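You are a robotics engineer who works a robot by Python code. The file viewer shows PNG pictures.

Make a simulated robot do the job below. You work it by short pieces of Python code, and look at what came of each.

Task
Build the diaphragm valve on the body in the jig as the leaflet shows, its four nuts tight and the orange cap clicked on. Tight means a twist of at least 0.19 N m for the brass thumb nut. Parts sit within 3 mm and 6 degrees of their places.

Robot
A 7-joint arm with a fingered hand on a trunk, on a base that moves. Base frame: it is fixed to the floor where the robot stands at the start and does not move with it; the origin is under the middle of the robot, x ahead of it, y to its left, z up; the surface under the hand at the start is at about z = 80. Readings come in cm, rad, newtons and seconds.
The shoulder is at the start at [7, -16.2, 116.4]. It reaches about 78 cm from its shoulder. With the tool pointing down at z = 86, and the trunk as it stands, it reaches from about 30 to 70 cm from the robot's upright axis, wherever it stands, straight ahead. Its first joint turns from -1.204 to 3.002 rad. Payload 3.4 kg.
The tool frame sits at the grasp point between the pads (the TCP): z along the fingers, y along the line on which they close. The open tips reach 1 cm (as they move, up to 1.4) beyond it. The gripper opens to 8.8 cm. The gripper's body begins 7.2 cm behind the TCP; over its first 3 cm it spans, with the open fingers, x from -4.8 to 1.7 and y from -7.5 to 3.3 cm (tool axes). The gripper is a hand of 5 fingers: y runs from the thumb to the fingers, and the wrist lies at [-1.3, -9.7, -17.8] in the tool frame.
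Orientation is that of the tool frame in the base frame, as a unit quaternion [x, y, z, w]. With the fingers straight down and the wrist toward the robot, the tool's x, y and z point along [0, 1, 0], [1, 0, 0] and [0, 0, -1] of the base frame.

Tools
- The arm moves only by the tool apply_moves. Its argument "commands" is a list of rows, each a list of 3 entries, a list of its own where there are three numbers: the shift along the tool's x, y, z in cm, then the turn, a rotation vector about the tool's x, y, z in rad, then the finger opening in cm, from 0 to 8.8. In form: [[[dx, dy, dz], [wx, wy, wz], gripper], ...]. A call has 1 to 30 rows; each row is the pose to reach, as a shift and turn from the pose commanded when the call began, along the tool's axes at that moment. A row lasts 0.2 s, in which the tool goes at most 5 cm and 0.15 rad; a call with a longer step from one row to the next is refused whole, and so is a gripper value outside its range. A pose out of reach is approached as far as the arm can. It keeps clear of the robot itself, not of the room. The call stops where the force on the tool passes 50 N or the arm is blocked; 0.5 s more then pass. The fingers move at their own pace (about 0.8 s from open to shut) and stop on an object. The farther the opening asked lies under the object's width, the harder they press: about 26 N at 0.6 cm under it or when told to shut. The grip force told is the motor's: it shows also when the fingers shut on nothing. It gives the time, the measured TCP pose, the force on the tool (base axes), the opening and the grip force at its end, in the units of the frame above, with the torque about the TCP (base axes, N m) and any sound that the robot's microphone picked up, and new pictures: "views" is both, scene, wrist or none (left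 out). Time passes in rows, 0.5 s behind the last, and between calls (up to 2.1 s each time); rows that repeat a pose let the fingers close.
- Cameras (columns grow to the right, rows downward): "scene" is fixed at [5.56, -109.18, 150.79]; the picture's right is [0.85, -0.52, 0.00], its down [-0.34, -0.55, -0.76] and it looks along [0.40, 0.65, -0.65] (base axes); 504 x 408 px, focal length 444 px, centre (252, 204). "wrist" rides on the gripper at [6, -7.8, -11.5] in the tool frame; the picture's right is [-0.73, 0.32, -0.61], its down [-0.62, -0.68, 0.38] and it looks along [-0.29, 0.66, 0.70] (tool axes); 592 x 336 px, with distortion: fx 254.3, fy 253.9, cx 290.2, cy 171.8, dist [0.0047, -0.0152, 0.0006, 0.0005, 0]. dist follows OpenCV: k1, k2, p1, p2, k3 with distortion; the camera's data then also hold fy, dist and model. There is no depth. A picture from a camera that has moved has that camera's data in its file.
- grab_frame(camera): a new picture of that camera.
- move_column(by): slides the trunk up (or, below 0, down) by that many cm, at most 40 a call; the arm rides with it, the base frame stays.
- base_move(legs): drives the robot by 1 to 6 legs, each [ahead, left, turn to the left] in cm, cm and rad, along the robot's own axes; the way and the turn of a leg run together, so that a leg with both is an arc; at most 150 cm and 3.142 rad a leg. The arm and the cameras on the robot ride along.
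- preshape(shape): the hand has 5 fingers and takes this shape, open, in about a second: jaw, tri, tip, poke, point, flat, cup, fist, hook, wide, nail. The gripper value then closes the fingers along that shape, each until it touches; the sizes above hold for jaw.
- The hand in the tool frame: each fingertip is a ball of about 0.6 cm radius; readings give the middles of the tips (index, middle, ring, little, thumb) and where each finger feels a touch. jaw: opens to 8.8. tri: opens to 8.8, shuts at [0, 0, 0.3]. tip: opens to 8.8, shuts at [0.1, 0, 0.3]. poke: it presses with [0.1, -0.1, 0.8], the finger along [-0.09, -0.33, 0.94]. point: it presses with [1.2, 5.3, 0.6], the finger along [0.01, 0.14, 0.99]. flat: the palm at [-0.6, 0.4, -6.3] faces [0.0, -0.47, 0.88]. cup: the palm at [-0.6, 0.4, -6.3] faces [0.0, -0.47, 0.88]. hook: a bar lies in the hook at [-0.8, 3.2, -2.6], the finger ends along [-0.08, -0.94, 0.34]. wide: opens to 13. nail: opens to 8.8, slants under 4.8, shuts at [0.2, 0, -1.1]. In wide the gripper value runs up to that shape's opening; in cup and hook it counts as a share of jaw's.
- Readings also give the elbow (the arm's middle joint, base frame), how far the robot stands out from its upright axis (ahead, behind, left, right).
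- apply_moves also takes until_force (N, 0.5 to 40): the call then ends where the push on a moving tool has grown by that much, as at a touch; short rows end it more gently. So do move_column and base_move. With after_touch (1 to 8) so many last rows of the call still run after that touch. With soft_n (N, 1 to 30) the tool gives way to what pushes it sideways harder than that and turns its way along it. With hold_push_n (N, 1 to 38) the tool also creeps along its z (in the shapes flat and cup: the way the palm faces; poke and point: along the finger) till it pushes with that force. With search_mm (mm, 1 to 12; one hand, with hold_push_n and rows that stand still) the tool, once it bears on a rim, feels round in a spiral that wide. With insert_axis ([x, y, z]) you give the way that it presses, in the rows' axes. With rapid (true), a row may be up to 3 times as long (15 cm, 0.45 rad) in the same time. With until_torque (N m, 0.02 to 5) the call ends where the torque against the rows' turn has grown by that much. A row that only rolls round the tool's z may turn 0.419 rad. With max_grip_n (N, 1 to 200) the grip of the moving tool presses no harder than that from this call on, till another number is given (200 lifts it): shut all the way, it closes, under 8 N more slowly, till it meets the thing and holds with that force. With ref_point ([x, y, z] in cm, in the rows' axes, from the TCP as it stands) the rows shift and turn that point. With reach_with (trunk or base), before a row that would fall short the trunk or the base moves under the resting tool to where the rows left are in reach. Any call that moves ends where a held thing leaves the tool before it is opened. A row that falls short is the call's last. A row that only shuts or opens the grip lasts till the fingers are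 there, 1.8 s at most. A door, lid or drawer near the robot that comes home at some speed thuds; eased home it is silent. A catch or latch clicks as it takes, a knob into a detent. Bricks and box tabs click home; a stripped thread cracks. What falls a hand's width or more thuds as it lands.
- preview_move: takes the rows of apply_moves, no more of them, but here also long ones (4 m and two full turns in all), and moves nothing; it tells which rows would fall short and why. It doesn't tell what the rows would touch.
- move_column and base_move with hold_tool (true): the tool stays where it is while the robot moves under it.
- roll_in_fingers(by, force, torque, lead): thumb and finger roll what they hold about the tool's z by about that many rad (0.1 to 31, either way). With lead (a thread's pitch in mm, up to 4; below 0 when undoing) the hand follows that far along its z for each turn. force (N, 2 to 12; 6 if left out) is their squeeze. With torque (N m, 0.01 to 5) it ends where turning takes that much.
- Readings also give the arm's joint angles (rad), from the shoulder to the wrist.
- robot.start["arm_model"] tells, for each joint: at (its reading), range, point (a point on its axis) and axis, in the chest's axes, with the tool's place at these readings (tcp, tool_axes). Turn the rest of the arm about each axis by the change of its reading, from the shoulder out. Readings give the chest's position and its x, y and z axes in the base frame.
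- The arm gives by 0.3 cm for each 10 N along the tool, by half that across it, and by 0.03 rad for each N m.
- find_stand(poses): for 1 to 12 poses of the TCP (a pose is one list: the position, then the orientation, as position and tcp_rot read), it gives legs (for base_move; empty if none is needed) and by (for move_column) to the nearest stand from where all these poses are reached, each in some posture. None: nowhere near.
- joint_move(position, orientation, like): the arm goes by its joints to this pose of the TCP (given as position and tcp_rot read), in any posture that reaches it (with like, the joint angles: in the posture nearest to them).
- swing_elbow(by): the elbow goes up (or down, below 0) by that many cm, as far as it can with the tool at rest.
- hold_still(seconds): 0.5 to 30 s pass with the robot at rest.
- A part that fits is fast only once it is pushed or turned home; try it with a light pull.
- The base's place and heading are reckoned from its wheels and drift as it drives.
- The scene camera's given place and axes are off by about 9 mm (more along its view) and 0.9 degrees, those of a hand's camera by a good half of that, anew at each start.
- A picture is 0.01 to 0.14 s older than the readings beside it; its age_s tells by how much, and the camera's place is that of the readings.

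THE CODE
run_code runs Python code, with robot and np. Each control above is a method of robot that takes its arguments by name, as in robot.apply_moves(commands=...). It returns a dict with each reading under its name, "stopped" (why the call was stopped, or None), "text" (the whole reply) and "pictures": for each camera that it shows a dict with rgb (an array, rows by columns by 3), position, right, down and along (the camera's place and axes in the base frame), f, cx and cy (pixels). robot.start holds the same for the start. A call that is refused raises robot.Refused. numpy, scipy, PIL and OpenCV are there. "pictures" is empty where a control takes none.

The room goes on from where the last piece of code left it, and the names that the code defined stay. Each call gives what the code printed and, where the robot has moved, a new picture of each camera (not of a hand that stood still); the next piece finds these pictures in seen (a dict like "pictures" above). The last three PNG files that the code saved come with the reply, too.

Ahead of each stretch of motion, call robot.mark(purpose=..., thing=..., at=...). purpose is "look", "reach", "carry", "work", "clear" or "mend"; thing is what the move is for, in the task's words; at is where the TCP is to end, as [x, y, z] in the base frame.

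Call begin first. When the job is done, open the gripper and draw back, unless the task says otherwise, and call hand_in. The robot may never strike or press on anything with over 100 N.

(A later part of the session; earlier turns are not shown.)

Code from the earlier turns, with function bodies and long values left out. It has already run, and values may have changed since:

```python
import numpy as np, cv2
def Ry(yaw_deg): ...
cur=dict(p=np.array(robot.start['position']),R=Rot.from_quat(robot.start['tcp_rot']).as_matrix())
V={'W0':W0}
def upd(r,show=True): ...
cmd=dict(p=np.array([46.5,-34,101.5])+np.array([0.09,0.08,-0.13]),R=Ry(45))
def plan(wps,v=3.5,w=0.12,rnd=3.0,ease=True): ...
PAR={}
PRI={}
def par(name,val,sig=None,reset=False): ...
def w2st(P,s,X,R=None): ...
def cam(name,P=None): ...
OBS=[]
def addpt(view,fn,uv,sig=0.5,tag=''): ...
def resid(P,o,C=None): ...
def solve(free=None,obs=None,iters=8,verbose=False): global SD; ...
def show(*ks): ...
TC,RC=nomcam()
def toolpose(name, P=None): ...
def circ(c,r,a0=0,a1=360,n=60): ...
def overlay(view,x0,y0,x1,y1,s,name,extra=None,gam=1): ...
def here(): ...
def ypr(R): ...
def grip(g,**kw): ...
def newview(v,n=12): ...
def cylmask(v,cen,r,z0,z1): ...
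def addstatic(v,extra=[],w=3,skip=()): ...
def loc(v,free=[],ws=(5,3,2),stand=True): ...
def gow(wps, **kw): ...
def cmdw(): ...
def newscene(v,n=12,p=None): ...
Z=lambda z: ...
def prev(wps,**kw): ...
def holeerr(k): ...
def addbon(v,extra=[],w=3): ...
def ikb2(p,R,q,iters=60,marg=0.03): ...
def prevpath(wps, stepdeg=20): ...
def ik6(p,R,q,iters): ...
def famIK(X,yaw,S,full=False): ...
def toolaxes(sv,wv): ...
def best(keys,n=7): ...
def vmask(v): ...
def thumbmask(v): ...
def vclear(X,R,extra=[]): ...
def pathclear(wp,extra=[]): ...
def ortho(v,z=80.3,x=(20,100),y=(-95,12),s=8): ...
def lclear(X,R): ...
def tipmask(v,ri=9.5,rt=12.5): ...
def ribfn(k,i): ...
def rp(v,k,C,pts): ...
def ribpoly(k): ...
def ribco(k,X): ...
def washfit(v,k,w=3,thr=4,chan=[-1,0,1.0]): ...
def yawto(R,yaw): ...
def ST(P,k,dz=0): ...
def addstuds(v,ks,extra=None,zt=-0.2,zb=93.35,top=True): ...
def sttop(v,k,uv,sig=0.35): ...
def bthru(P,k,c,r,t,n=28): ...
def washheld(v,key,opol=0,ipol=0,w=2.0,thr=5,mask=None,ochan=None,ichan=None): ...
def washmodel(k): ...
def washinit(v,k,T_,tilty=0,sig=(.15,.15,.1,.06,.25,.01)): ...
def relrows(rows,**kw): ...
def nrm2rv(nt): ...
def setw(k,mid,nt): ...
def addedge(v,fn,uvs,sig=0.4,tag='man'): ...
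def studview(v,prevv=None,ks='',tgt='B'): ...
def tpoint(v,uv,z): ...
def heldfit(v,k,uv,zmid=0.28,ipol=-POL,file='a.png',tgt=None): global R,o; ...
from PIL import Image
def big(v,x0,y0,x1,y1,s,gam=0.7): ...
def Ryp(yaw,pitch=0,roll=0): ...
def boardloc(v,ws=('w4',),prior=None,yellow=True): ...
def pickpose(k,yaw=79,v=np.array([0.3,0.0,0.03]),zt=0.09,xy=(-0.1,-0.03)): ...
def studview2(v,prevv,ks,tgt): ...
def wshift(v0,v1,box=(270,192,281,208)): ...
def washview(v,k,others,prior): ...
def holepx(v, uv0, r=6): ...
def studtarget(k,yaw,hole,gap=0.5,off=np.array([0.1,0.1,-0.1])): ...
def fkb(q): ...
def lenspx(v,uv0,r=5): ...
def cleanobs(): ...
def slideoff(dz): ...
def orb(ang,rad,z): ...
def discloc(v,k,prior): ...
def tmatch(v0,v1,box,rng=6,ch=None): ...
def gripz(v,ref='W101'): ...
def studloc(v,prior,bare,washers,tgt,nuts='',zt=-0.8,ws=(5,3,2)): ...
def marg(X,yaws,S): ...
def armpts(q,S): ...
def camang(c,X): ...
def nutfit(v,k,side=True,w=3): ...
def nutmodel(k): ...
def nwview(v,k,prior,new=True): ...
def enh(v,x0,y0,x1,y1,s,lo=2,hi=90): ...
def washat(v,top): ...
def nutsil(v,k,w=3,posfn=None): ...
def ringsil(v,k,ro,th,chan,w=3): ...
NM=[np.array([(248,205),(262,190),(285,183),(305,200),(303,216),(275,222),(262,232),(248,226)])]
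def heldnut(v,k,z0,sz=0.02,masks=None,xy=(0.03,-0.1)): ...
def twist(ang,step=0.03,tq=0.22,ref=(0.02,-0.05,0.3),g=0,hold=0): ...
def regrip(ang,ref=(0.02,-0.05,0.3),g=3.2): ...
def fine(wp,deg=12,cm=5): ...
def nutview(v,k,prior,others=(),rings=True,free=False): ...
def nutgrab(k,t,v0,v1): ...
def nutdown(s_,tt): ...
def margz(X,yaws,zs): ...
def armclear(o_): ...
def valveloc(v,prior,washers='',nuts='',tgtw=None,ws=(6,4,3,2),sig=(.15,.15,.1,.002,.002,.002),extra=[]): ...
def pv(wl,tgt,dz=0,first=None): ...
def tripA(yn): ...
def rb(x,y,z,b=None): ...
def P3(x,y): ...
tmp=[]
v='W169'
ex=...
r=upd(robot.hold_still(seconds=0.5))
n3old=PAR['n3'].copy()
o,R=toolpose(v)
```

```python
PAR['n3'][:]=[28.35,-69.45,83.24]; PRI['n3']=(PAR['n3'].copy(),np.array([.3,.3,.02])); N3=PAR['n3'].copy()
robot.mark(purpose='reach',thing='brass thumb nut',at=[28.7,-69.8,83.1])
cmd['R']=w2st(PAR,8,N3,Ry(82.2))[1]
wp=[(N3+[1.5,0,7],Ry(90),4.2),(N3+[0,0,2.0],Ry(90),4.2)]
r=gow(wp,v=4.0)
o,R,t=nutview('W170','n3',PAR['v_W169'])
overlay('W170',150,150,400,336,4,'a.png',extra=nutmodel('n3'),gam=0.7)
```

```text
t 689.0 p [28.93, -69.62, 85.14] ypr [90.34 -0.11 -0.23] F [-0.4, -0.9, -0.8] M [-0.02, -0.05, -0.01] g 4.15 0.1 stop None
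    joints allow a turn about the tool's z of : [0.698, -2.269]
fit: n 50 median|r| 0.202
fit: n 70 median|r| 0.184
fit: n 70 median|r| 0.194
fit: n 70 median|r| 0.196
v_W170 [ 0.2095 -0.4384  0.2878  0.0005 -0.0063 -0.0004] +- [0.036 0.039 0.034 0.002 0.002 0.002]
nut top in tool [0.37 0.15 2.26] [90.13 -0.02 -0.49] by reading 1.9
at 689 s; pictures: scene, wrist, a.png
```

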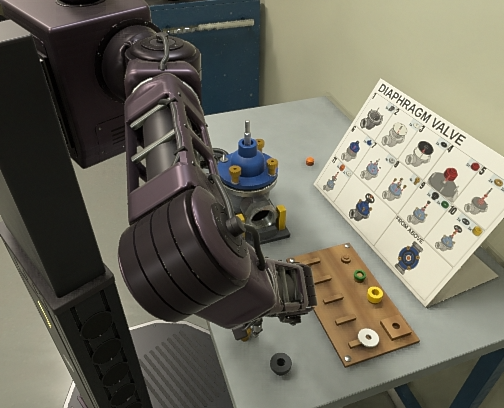

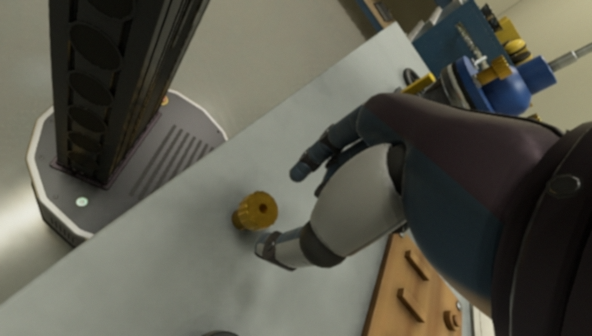

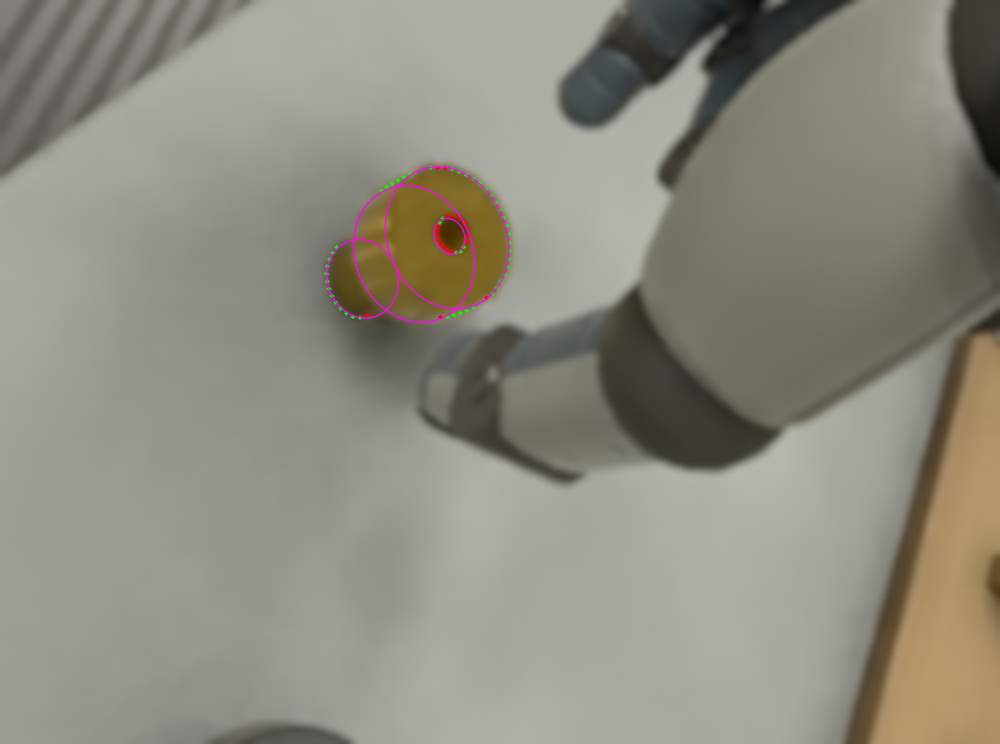

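```python
for vv_ in V:
    if vv_.startswith('W') and int(''.join(ch for ch in vv_[1:] if ch.isdigit()) or 0)>=132:
        tags=set(o_['tag'].split('_')[0] for o_ in OBS if o_['view']==vv_)
        if tags&{'n1','n2','n3','n4','hn1','hn2','hn4'}:
            o1,R1=toolpose(vv_); print(vv_,sorted(tags&{'n1','n2','n3','n4','hn1','hn2','hn4'}),V[vv_]['tcp'],PAR['v_'+vv_][:3].round(2),[(k,(R1.T@(PAR[k][:3]-o1)).round(2)) for k in sorted(tags&{'n1','n2','n3','n4','hn1','hn2','hn4'})])
print([(k,PAR[k].round(2)) for k in ('n1','n2','n4')])
```

```text
W136 ['n1', 'n3'] [ 35.29 -58.25  84.28] [ 0.15 -0.11  0.13] [('n1', array([ 0.1 , -0.19,  1.3 ])), ('n3', array([-13.15,   1.28,   1.47]))]
W137 ['n1', 'n3'] [ 35.2  -58.14  82.96] [ 0.2  -0.19  0.22] [('n1', array([ 0.  , -0.07, -0.08])), ('n3', array([-13.24,   1.44,   0.06]))]
W138 ['hn1'] [ 35.21 -58.24  82.96] [0. 0. 0.] [('hn1', array([ 0.03, -0.13, -0.12]))]
W151 ['n2'] [ 38.77 -68.4   84.27] [ 0.33 -0.01  0.06] [('n2', array([-0.09, -0.02,  1.15]))]
W152 ['hn2'] [ 38.81 -68.5   82.92] [ 0.33 -0.01  0.06] [('hn2', array([ 0.08, -0.11, -0.23]))]
W161 ['n4'] [ 85.32 -11.32  84.64] [ 0.02 -0.21  0.21] [('n4', array([0.22, 0.  , 1.66]))]
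W162 ['hn4'] [ 85.34 -11.14  82.89] [ 0.02 -0.21  0.21] [('hn4', array([-0.  , -0.13, -0.24]))]
W169 ['n3'] [ 42.92 -70.44 107.63] [-0.    0.    0.05] [('n3', array([14.48, -1.23, 24.24]))]
W170 ['n3'] [ 28.93 -69.62  85.14] [ 0.21 -0.44  0.29] [('n3', array([0.37, 0.15, 2.26]))]
[('n1', array([ 35.22, -58.03,  83.26])), ('n2', array([ 38.84, -68.3 ,  83.23])), ('n4', array([ 85.3 , -11.25,  83.24]))]
at 689 s; pictures: none, as the robot has not moved
```

```python
cpos=TC; ray_=(t-cpos)/(t[2]-cpos[2]); t_=cpos+ray_*(2.12-cpos[2]); print(t_)
r,tt=nutgrab('n3',t_,'W170','W171')
o,R=toolpose('W171')
overlay('W171',230,175,315,250,12,'a.png',extra=nutmodel('hn3'),gam=0.7)
```

```text
[0.43105024 0.0662486  2.12      ]
t 690.0 p [28.76, -69.44, 83.08] ypr [90.46 -0.23 -0.23] F [0.8, 0.0, -0.5] M [-0.05, 0.04, -0.04] g 2.91 0.1 stop None
    joints allow a turn about the tool's z of : [0.0, -2.443]
t 691.2 p [28.72, -69.46, 83.05] ypr [90.46 -0.23 -0.23] F [0.7, 0.2, 0.2] M [0.02, -0.02, 0.02] g 1.81 5.7 stop None
    mean force : [0.09, 0.04, 0.01]
    touch : [[0.07, 1.11, 0.24], None, None, None, [-0.16, -1.25, 0.28]]
    joints allow a turn about the tool's z of : [0.0, -2.443]
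fit: n 50 median|r| 0.279
fit: n 53 median|r| 0.315
fit: n 52 median|r| 0.312
held [ 0.09 -0.07 -0.08] [0.0, 1.41, 0.34] [-0.02, -1.71, 0.29]
at 691 s; pictures: scene, wrist, a.png
```

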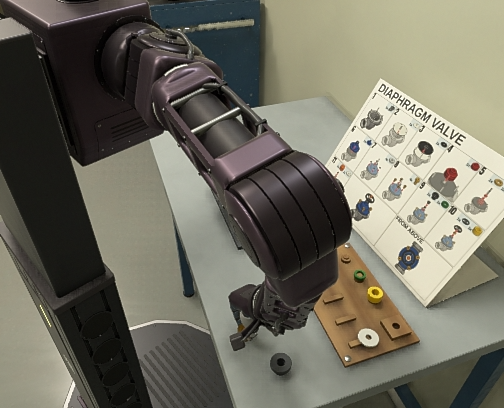

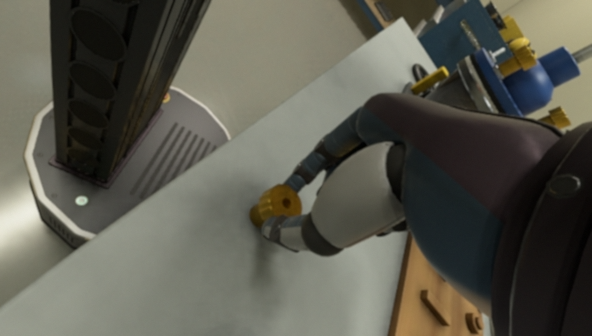

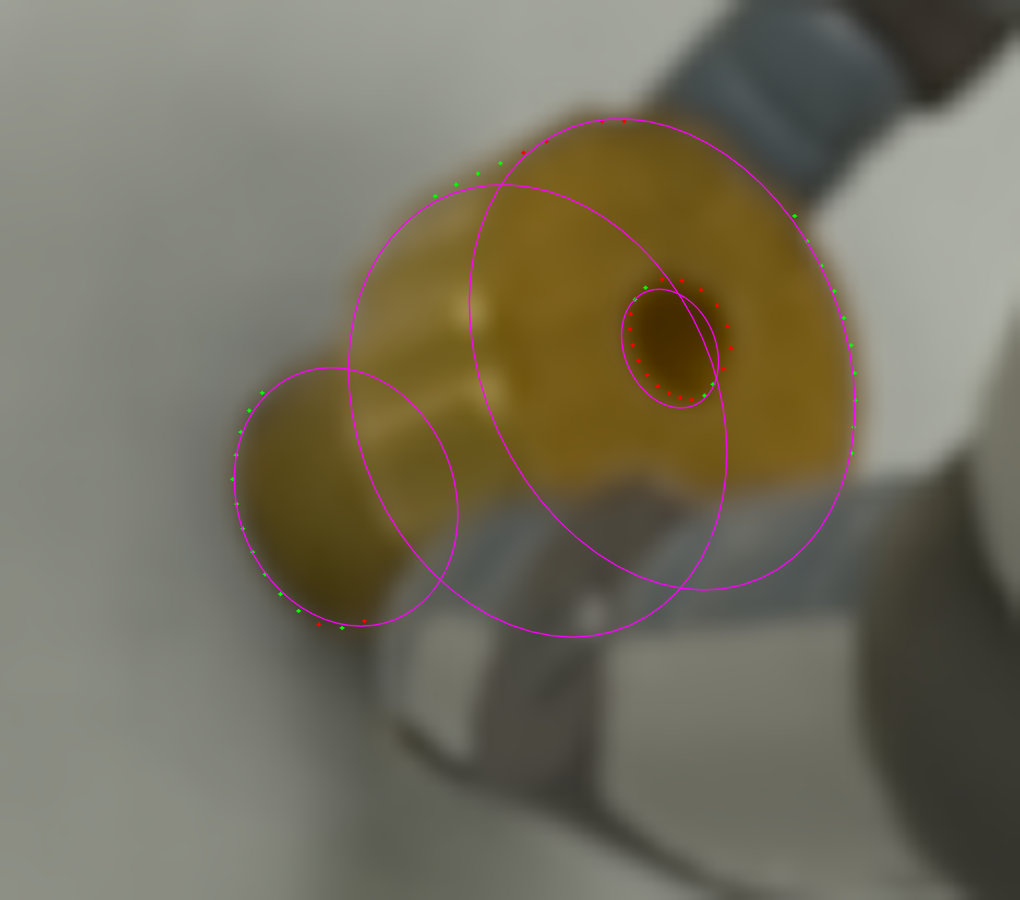

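```python
p,R=cmdw(); SA_=ST(PAR,'A')
NX=[(ST(PAR,k)*[1,1,0]+[0,0,93.5],ST(PAR,k)*[1,1,0]+[0,0,95.8],1.3) for k in 'BCD']
wpA=[(p+[0,0,3],Ry(90),0),(p+[3,2,12],Ry(90),0),(np.array([47,-55,103.]),Ry(108),0),(orb(0,9,103),Ry(130),0),(orb(50,8,102.5),Ry(165),0),(orb(90,7,101.5),Ry(195),0),(SA_+[0,0,4.6],Ry(217),0),(SA_+[0,0,3.9],Ry(217),0)]
pathclear(wpA,NX)
print([lclear(w_[0],w_[1]) for w_ in wpA])
print(prev(fine(wpA+[(SA_+[0,0,1.4],Ry(217),0),(SA_+[0,0,1.4],Ry(168),0)],20)))
rows=plan([(*w2st(PAR,8,X_,R_),g_) for X_,R_,g_ in wpA],4.3,0.135,3.0,True); print(len(rows))
for yw in (165,170,175,217,225,235): print(yw,vclear(SA_+[0,0,1.4],Ry(yw),NX))
```

```text
clear [(23.1, 15), (20.8, 14), (10.5, 14), (3.4, 7), (4.6, 7), (4.7, 7), (3.2, 5), (3.1, 5)] elbow 27.0 fore 16.4
[(np.float64(30.61), np.int64(15)), (np.float64(32.69), np.int64(15)), (np.float64(24.16), np.int64(1)), (np.float64(17.24), np.int64(1)), (np.float64(20.05), np.int64(1)), (np.float64(22.8), np.int64(18)), (np.float64(24.0), np.int64(18)), (np.float64(23.65), np.int64(18))]
every row is in reach
fingertips at the last pose, as now bent (base frame): [[42.3, -34.5, 95.8], [44.1, -34.1, 100.5], [44.7, -32.8, 101.2], [44.9, -32.0, 101.7], [45.4, -35.1, 95.9]]
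26
165 (np.float64(0.8472935427417044), np.int64(1))
170 (np.float64(1.0400156418829076), np.int64(1))
175 (np.float64(1.2587333662040918), np.int64(1))
217 (np.float64(2.106095110357518), np.int64(5))
225 (np.float64(1.9667635415706481), np.int64(5))
235 (np.float64(1.8000308625500128), np.int64(5))
at 691 s; pictures: scene, wrist
```

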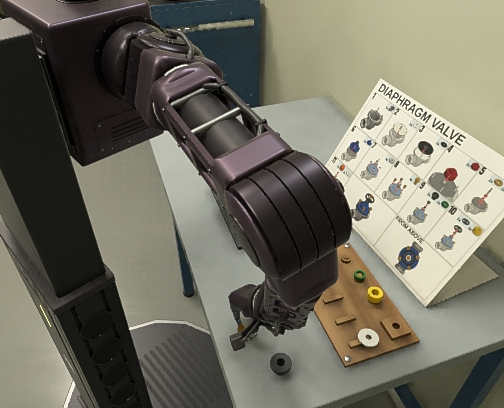

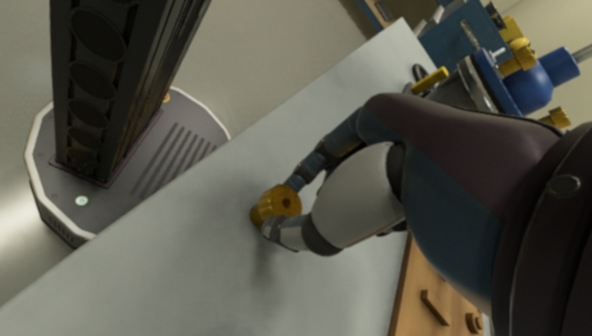

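```python
yA=228
wp2=wpA[:-2]+[(SA_+[0,0,4.6],Ry(yA),0),(SA_+[0,0,3.9],Ry(yA),0)]
t1_=prev(fine(wp2+[(SA_+[0,0,1.4],Ry(yA),0),(SA_+[0,0,1.4],Ry(178),0),(SA_+[0,0,1.4],Ry(yA),0)],20)); print(t1_[:200])
if 'fall short' in t1_: yA=217; wp2=wpA
robot.mark(purpose='carry',thing='brass thumb nut',at=[43.5,-34.9,96.6])
r=gow(wp2,v=4.2,w=0.135)
newview('W172',24)
o,R=valveloc('W172',[0,0,0,0,0,0],'','BCD','A',extra=NM,sig=(.3,.3,.12,.002,.002,.004))
S=ST(PAR,'A'); s_=R.T@(S-o); print(s_, ypr(R))
t2=heldnut('W172','hA2',tt[2],0.03,xy=tt[:2]); print(t2)
overlay('W172',0,0,400,336,3,'a.png',extra=[circ(S,0.3,0,359),circ(S-[0,0,1.36],PAR['wad'][0],0,359)]+nutmodel('hA2'),gam=0.7)
```

```text
every row is in reach
fingertips at the last pose, as now bent (base frame): [[42.8, -35.8, 95.9], [43.3, -34.1, 100.5], [42.5, -32.9, 101.1], [41.9, -32.2, 101.6], [44.8, -33.5, 95.9]]
t 697.8 p [43.68, -34.65, 98.59] ypr [-131.58    0.3     0.13] F [-0.3, 0.2, -1.0] M [0.0, -0.01, -0.02] g 1.83 5.6 stop None
    touch : [[0.01, 1.07, 0.29], None, None, None, [-0.17, -1.22, 0.17]]
    joints allow a turn about the tool's z of : [1.92, -1.571]
fit: n 174 median|r| 0.385
fit: n 183 median|r| 0.321
fit: n 183 median|r| 0.315
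fit: n 181 median|r| 0.312
v_W172 [-0.1739 -0.1319 -0.1792 -0.006  -0.0003  0.0032] +- [0.012 0.012 0.013 0.001 0.001 0.001]
[-0.0215493  -0.02308615  3.83643727] [-131.7     0.03    0.35]
fit: n 52 median|r| 0.332
fit: n 48 median|r| 0.225
fit: n 47 median|r| 0.24
[-0.02112245 -0.0101522  -0.09085722]
at 698 s; pictures: scene, wrist, a.png
```

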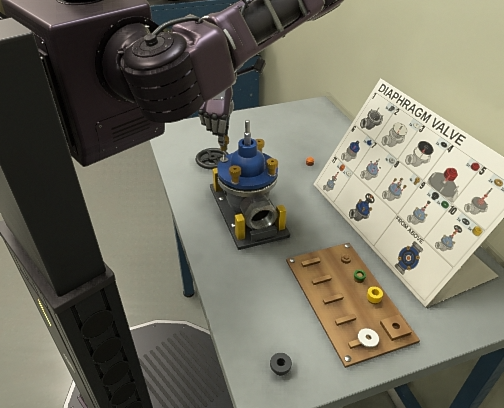

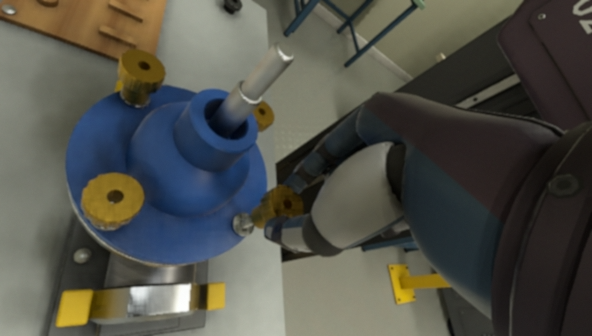

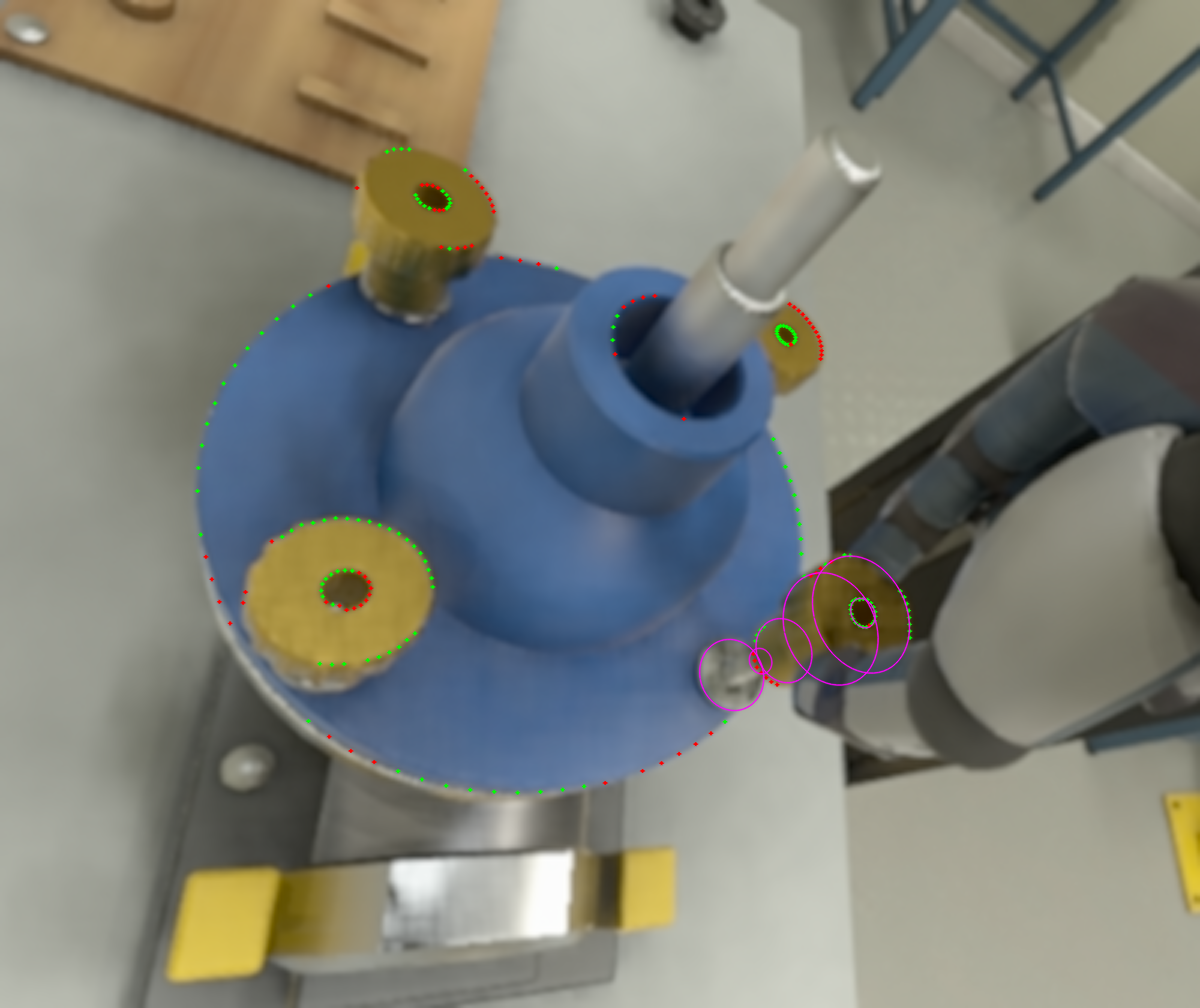

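```python
ex=[circ(S,0.3,0,359),circ(S-[0,0,1.36],0.3,0,359),circ(S-[0,0,1.36],PAR['wad'][0],0,359)]+nutmodel('hA2')
overlay('W172',225,175,315,250,11,'a.png',extra=ex,gam=0.6)
Image.fromarray(big('W172',225,175,315,250,11,0.6)).save('b.png')
```

```text
at 698 s; pictures: a.png, b.png
```

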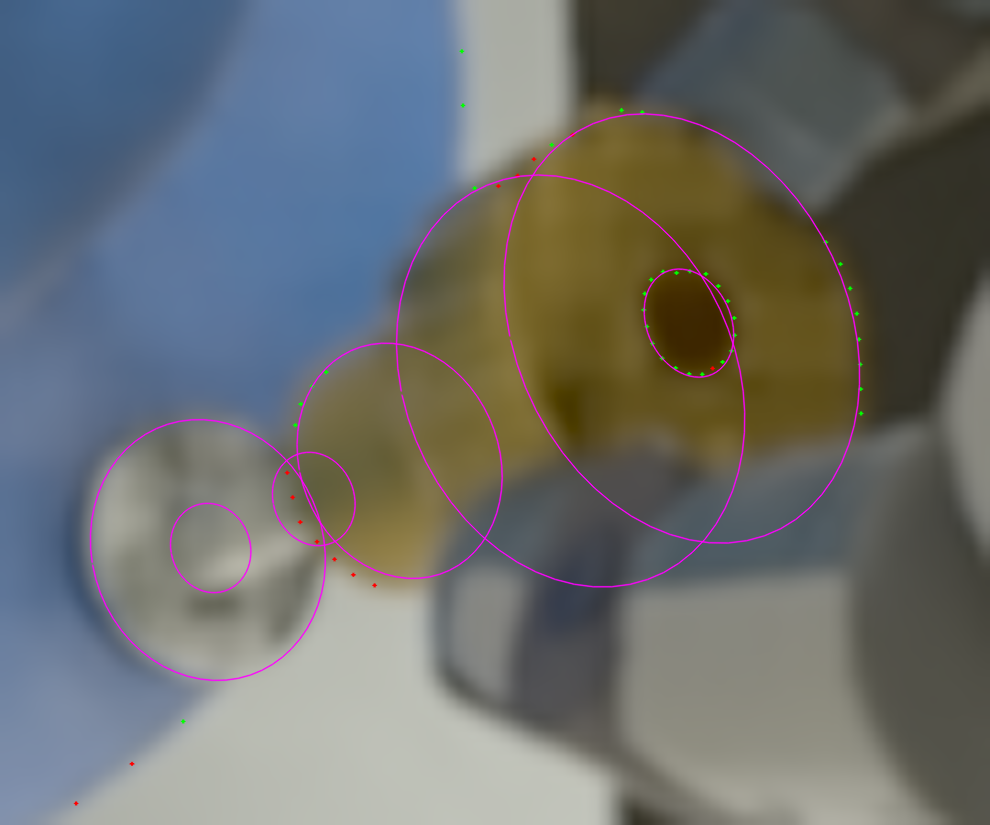

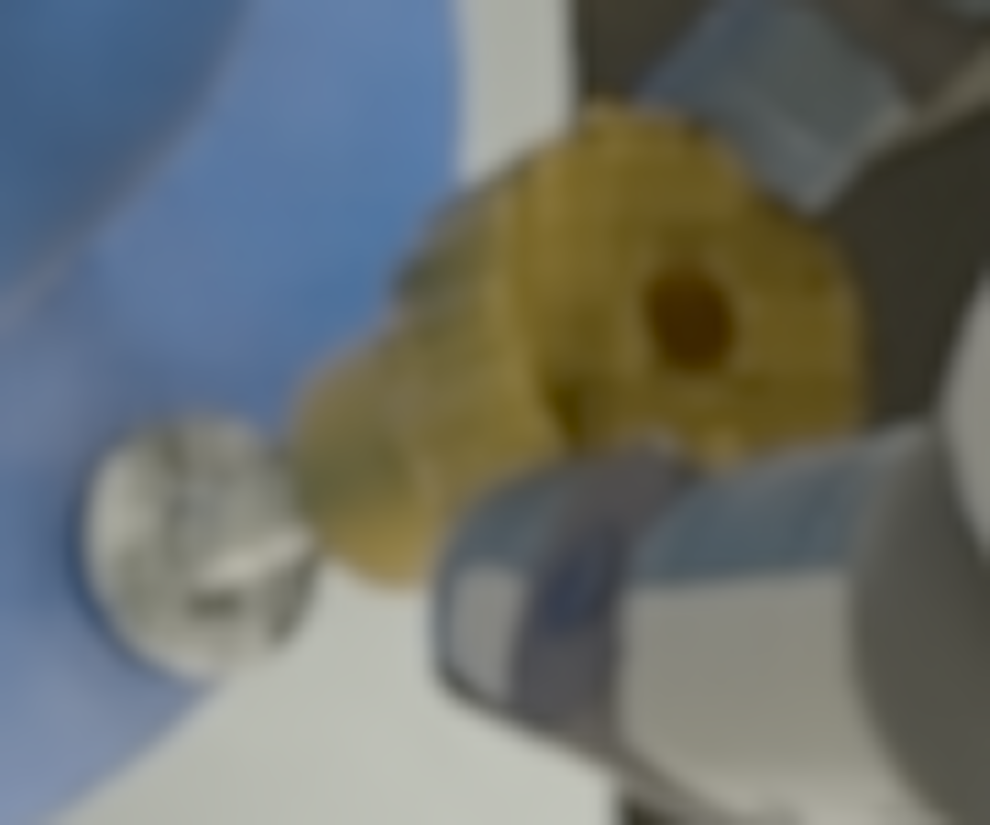

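```python
tt=np.array([0.0,-0.02,-0.09])
r=nutdown(s_,tt)
print(r['fingertips'][0],r['fingertips'][4])
newview('W173',12)
Image.fromarray(big('W173',225,175,315,250,11,0.6)).save('b.png')
```

```text
t 700.6 p [43.67, -34.76, 96.52] ypr [-131.58    0.3     0.13] F [-0.5, 0.4, 1.2] M [0.0, 0.0, 0.01] g 1.73 6.4 stop stopped in row 11: the force on the tool changed by as much as was asked; the commanded pose now lies on the row's line, as far along as the tool got
    touch : [[-0.01, 1.12, 0.29], None, None, None, [-0.14, -1.2, 0.29]]
    joints allow a turn about the tool's z of : [1.745, -1.745]
    stopped in row 11 : the force on the tool changed by as much as was asked; the commanded pose now lies on the row's line, as far along as the tool got
sank past tip by 1.06
[0.05, 1.51, 0.24] [0.01, -1.6, 0.26]
at 701 s; pictures: scene, wrist, b.png
```

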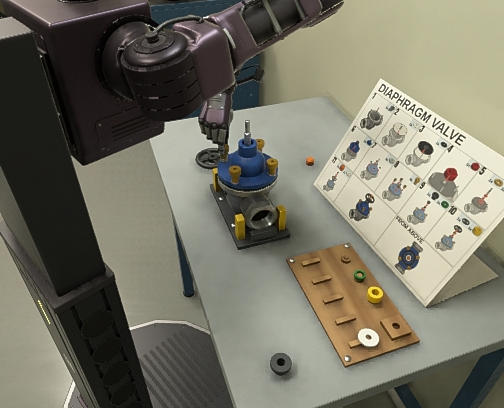

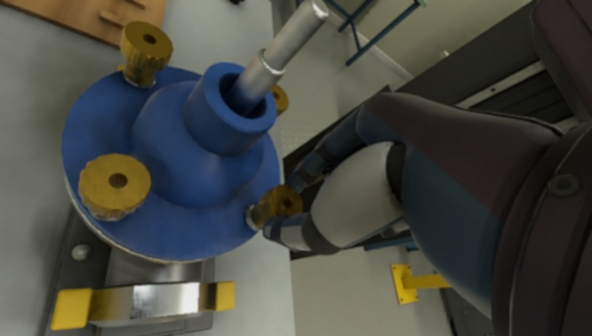

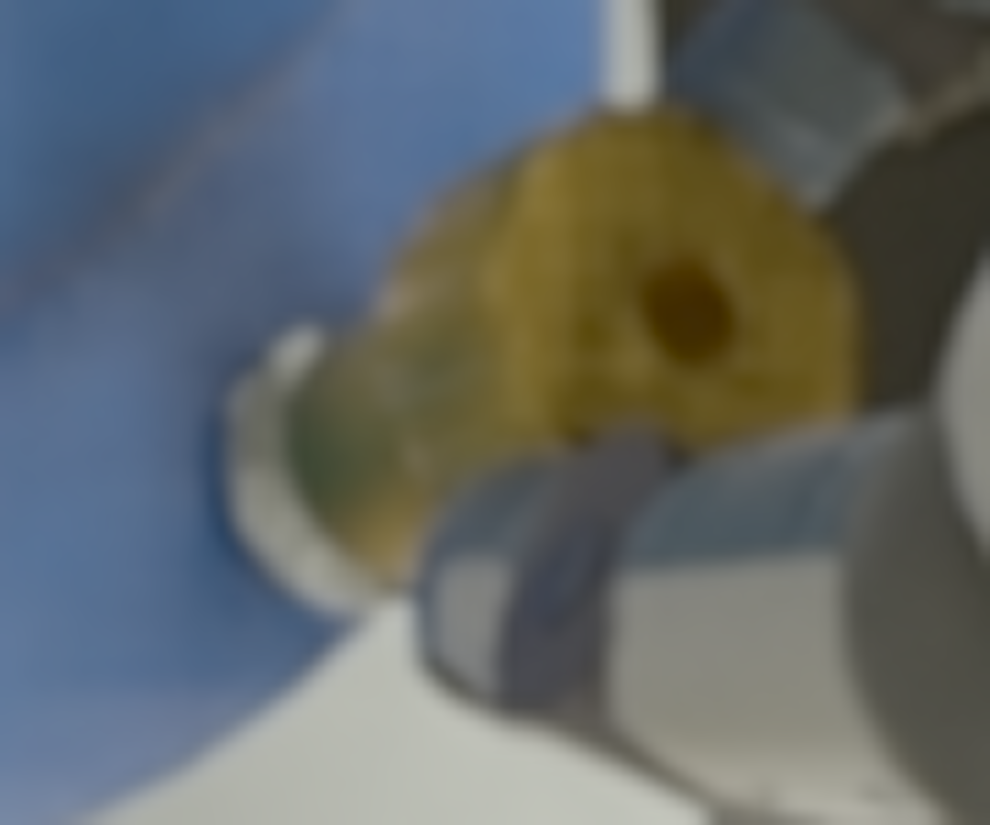

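```python
robot.mark(purpose='work',thing='brass thumb nut',at=[43.67,-34.76,96.2])
r=relrows([[[0,0,0],[0,0,0],0.0]]*3,hold_push_n=2,max_grip_n=12)
r=upd(robot.roll_in_fingers(by=19.8,force=12,lead=1.0))
cur['g']=r['grip_width']; cmd['p'],_=here()
newview('W174',24)
o,R=valveloc('W174',PAR['v_W172'],'','BCD','A',extra=NM)
S=ST(PAR,'A'); s_=R.T@(S-o); print(s_)
Image.fromarray(big('W174',225,175,315,250,11,0.6)).save('b.png')
```

```text
t 701.4 p [43.7, -34.79, 96.54] ypr [-131.58    0.3     0.13] F [-1.4, 0.2, 1.1] M [0.03, 0.03, -0.02] g 1.53 12.8 stop None
    mean force : [-1.33, 0.45, 1.34]
    touch : [[-0.03, 1.13, 0.38], None, None, None, [-0.11, -1.22, 0.28]]
    joints allow a turn about the tool's z of : [1.745, -1.745]
t 753.0 p [43.74, -34.82, 96.22] ypr [-131.58    0.3     0.13] F [-0.5, 0.6, 0.1] M [-0.02, 0.01, 0.05] g 2.35 0.0 stop None
    fingers rolled : 20.141
    strokes : 26
fit: n 145 median|r| 0.292
fit: n 142 median|r| 0.316
fit: n 145 median|r| 0.31
fit: n 144 median|r| 0.306
v_W174 [-0.004  -0.1192 -0.1029 -0.0095  0.0023  0.0053] +- [0.01  0.009 0.011 0.001 0.001 0.001]
[ 0.00477121 -0.07420511  1.38752167]
at 753 s; pictures: scene, wrist, b.png
```

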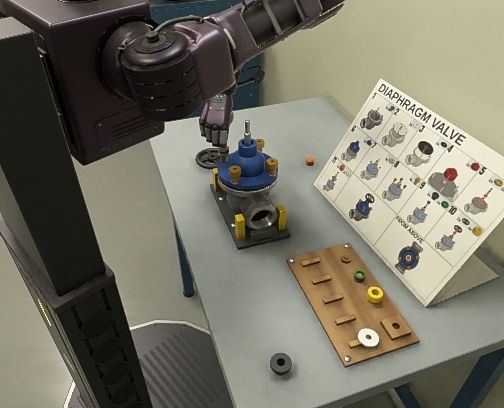

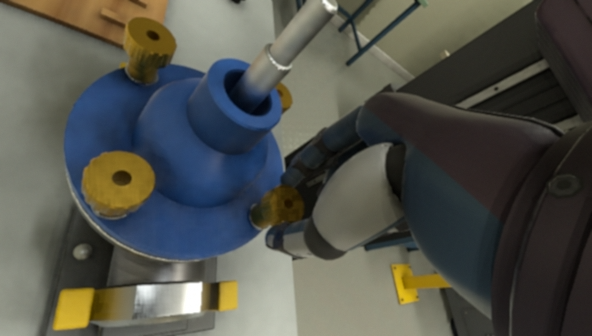

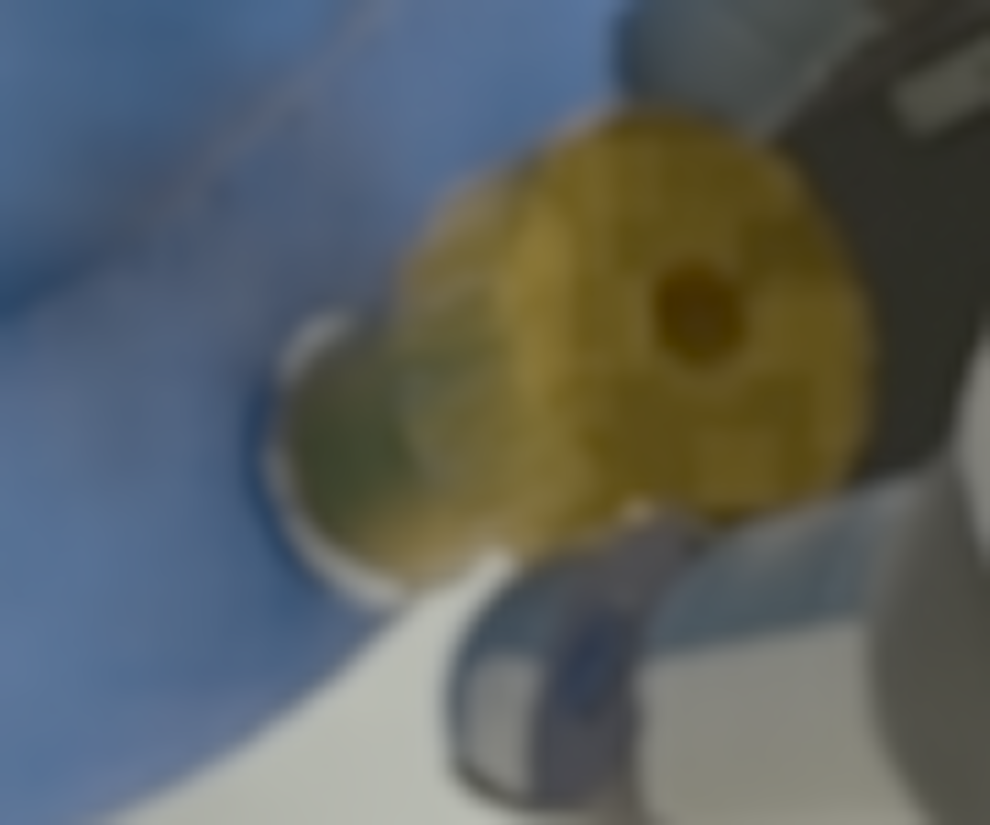

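```python
ref=(s_[0],s_[1]+0.02,0.3)
r=grip(0,max_grip_n=200)
r=twist(0.85,0.05,0.26,ref=ref)
print(r['fingertips'][0],r['fingertips'][4])
```

```text
t 754.1 p [43.65, -34.72, 96.09] ypr [-131.58    0.3     0.13] F [-0.4, -0.6, 0.3] M [0.0, -0.01, -0.01] g 1.57 11.6 stop None
    mean force : [-0.05, 0.28, 0.15]
    touch : [[0.08, 1.22, 0.38], None, None, None, [0.0, -1.21, 0.26]]
    joints allow a turn about the tool's z of : [1.745, -1.745]
t 758.1 p [43.69, -34.77, 96.08] ypr [179.6    0.49   0.16] F [-0.8, -0.1, 0.6] M [0.01, 0.07, 0.0] g 1.8 11.7 stop None
    touch : [[0.02, 1.23, 0.31], None, None, None, [-0.01, -1.14, 0.18]]
    joints allow a turn about the tool's z of : [0.873, -2.618]
[0.15, 1.53, 0.28] [-0.12, -1.5, 0.21]
at 758 s; pictures: scene, wrist
```

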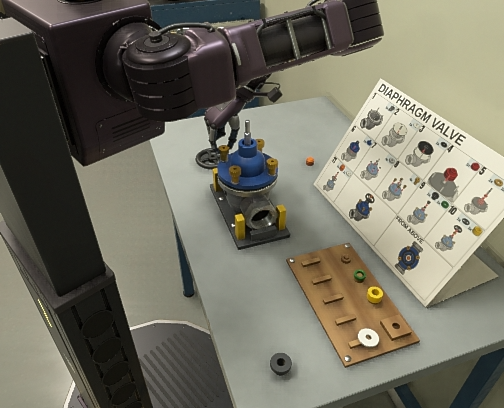

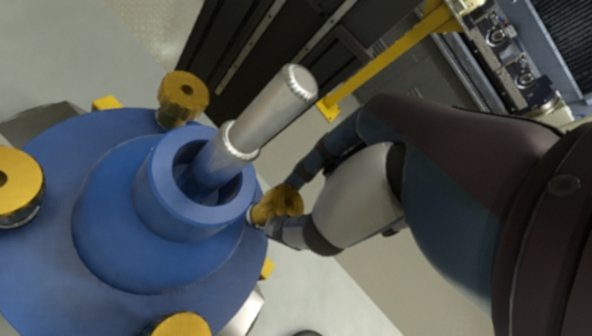

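```python
for i in range(3):
    r=regrip(0.85,ref=ref); r=grip(0)
    r=twist(0.85,0.05,0.26,ref=ref)
    if r['stopped'] or abs(r['moment'][2])>0.06: break
```

```text
t 760.3 p [43.62, -34.73, 96.13] ypr [-131.94    0.08    0.21] F [0.7, -0.9, -1.1] M [0.01, 0.01, 0.05] g 3.07 0.0 stop None
    joints allow a turn about the tool's z of : [1.745, -1.745]
t 761.6 p [43.76, -34.81, 96.15] ypr [-131.94    0.08    0.21] F [0.0, -0.5, -0.5] M [-0.01, 0.0, 0.06] g 1.49 25.7 stop None
    mean force : [0.08, -0.52, 0.27]
    touch : [[-0.05, 1.08, 0.39], None, None, None, [-0.02, -1.25, 0.16]]
    joints allow a turn about the tool's z of : [1.745, -1.745]
t 765.5 p [43.65, -34.68, 96.12] ypr [179.68   0.24   0.08] F [0.8, 1.2, 0.7] M [0.02, 0.0, 0.0] g 1.5 26.3 stop None
    touch : [[0.0, 1.12, 0.32], None, None, None, [0.2, -1.29, 0.22]]
    joints allow a turn about the tool's z of : [0.873, -2.618]
t 767.9 p [43.72, -34.78, 96.2] ypr [-131.47    0.25    0.03] F [-0.4, -0.2, 0.1] M [0.01, 0.02, 0.02] g 3.26 0.1 stop None
    joints allow a turn about the tool's z of : [1.745, -1.745]
t 769.2 p [43.69, -34.77, 96.16] ypr [-131.58    0.15    0.07] F [-0.9, 0.7, -0.6] M [-0.03, 0.01, 0.01] g 1.44 26.2 stop None
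    mean force : [-0.42, -0.18, 0.08]
    touch : [[-0.02, 1.19, 0.28], None, None, None, [0.05, -1.23, 0.12]]
    joints allow a turn about the tool's z of : [1.745, -1.745]
t 773.0 p [43.66, -34.76, 96.19] ypr [179.68   0.49   0.32] F [-0.6, -0.5, 0.3] M [-0.01, 0.04, 0.02] g 1.43 26.4 stop None
    touch : [[0.0, 1.21, 0.25], None, None, None, [0.02, -1.11, 0.22]]
    joints allow a turn about the tool's z of : [0.873, -2.618]
t 775.4 p [43.63, -34.73, 96.21] ypr [-131.84   -0.07    0.15] F [0.1, 0.0, -0.7] M [0.0, 0.01, 0.02] g 3.53 0.0 stop None
    joints allow a turn about the tool's z of : [1.745, -1.745]
t 777.1 p [43.68, -34.71, 96.19] ypr [-131.94    0.08    0.21] F [-0.3, 0.4, 0.3] M [0.04, 0.02, -0.02] g 1.94 26.2 stop None
    mean force : [-0.01, 0.06, -0.09]
    touch : [[0.05, 1.21, 0.24], None, None, None, [-0.02, -1.13, 0.17]]
    joints allow a turn about the tool's z of : [1.745, -1.745]
t 781.0 p [43.68, -34.77, 96.1] ypr [179.84   0.32  -0.  ] F [0.8, 2.0, 0.5] M [-0.01, 0.01, 0.03] g 1.8 25.5 stop None
    touch : [[-0.04, 1.29, 0.3], None, None, None, [0.27, -1.14, 0.14]]
    joints allow a turn about the tool's z of : [0.873, -2.618]
at 781 s; pictures: scene, wrist
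```

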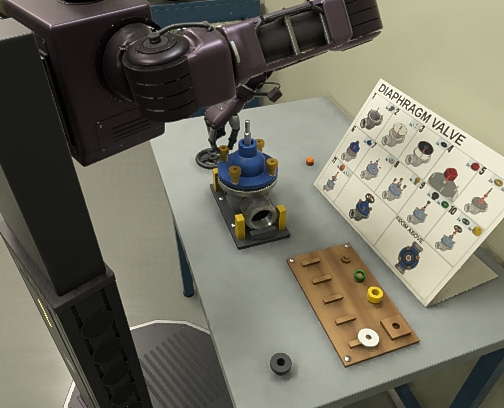

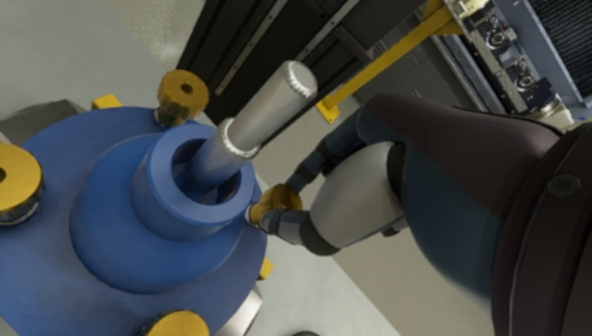

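```python
newview('W175',24); newscene('S175',24)
print(cur['r']['fingertips'])
Image.fromarray(np.vstack([big('W175',225,175,315,250,8,0.6),big('W167',225,175,315,250,8,0.6)])).save('b.png')
par('nA',np.r_[S[:2],96.34],[.1,.1,.1])
c=cam('S175'); 
Image.fromarray(big('S175',205,130,290,200,12,0.7)).save('c.png')
overlay('S175',205,130,290,200,12,'a.png',extra=sum([nutmodel('n'+k) for k in 'ABCD'],[]),gam=0.7)
```

```text
[[0.03, 1.41, 0.28], [-0.7, -0.24, -4.87], [-2.12, -0.37, -5.52], [-3.04, -0.36, -5.98], [0.28, -1.44, 0.2]]
at 781 s; pictures: b.png, c.png, a.png
```

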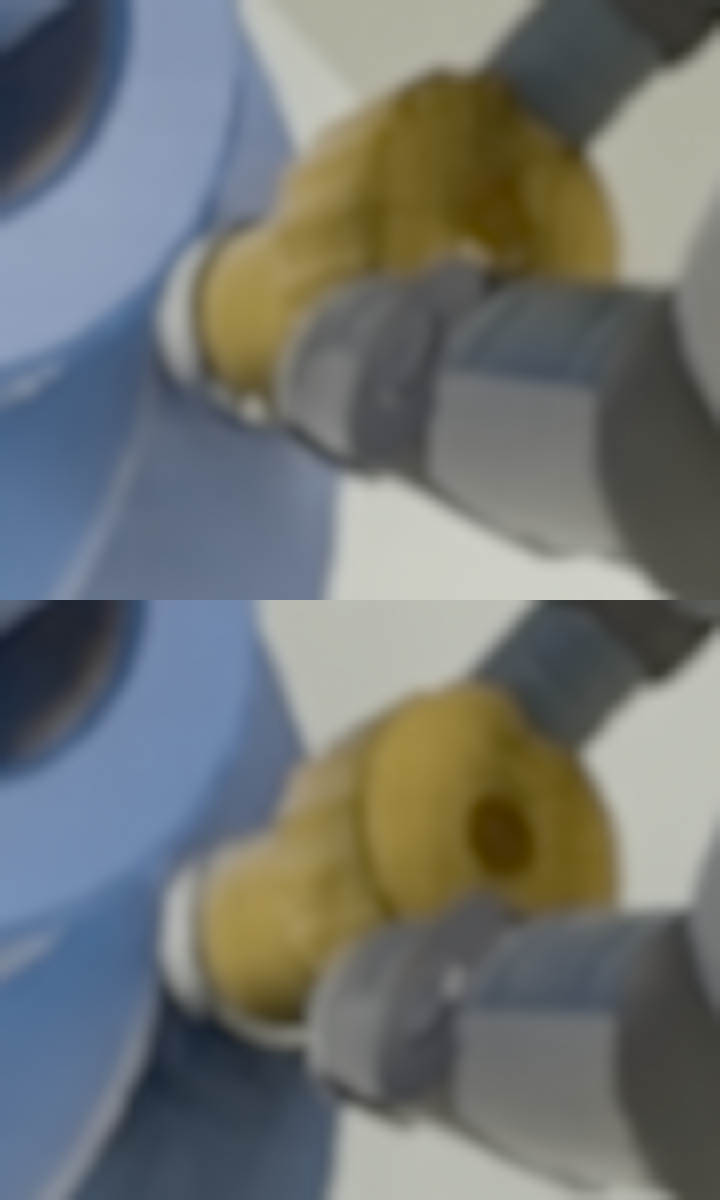

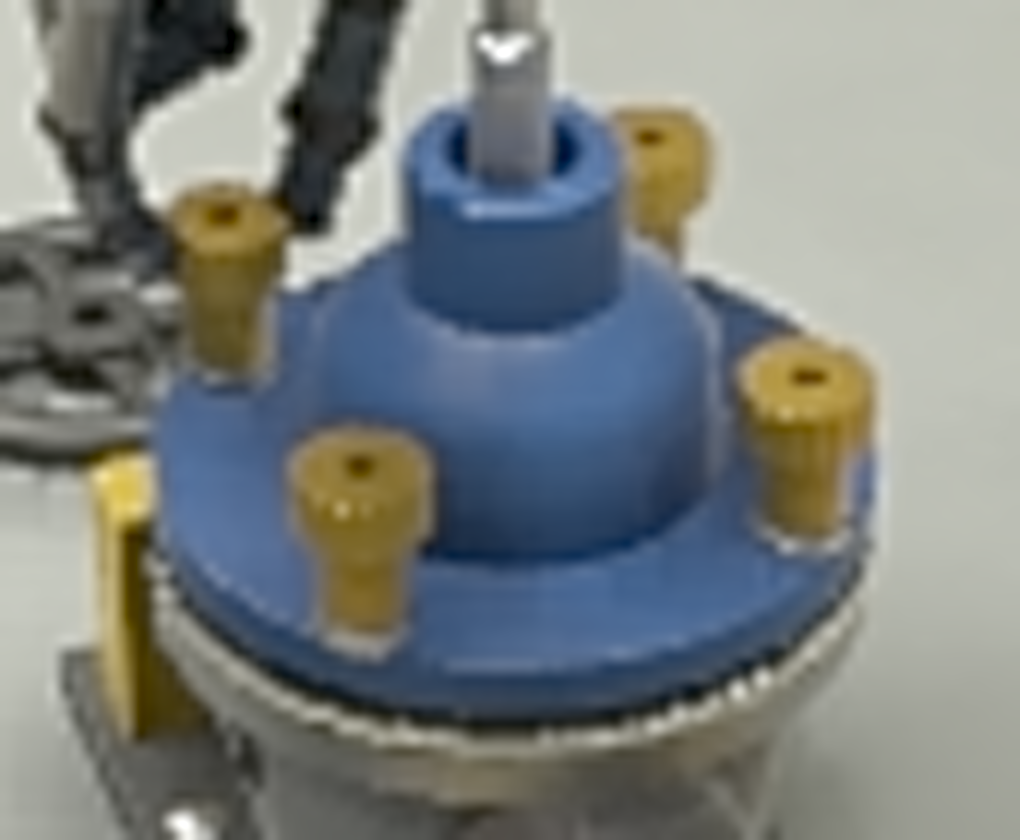

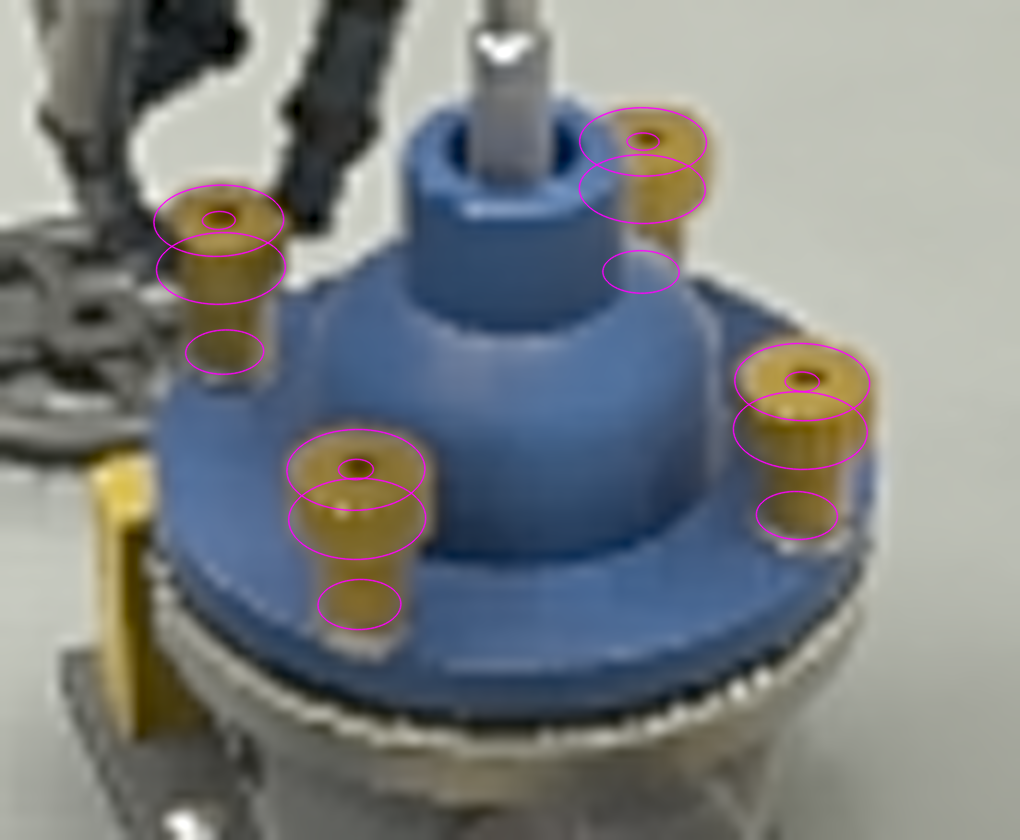

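```python
for i in range(3):
    r=regrip(0.85,ref=ref); r=grip(0)
    r=twist(0.85,0.05,0.26,ref=ref)
    if r['stopped'] or abs(r['moment'][2])>0.06: break
```

```text
t 783.5 p [43.68, -34.76, 96.02] ypr [-131.84    0.27    0.39] F [0.3, 0.7, 0.1] M [0.03, 0.04, -0.01] g 3.49 0.0 stop None
    joints allow a turn about the tool's z of : [1.745, -1.745]
t 785.0 p [43.66, -34.72, 96.01] ypr [-131.94    0.27    0.39] F [0.0, -0.6, -0.1] M [0.0, -0.01, -0.01] g 1.82 25.9 stop None
    mean force : [0.05, 0.14, 0.05]
    touch : [[0.06, 1.26, 0.3], None, None, None, [-0.01, -1.06, 0.17]]
    joints allow a turn about the tool's z of : [1.745, -1.745]
t 788.8 p [43.66, -34.78, 96.02] ypr [179.84   0.24  -0.24] F [0.3, 0.9, 0.7] M [0.01, 0.0, 0.17] g 1.72 25.6 stop None
    touch : [[0.14, 1.23, 0.31], None, None, None, [-0.1, -1.11, 0.19]]
    joints allow a turn about the tool's z of : [0.873, -2.618]
at 789 s; pictures: scene, wrist
```

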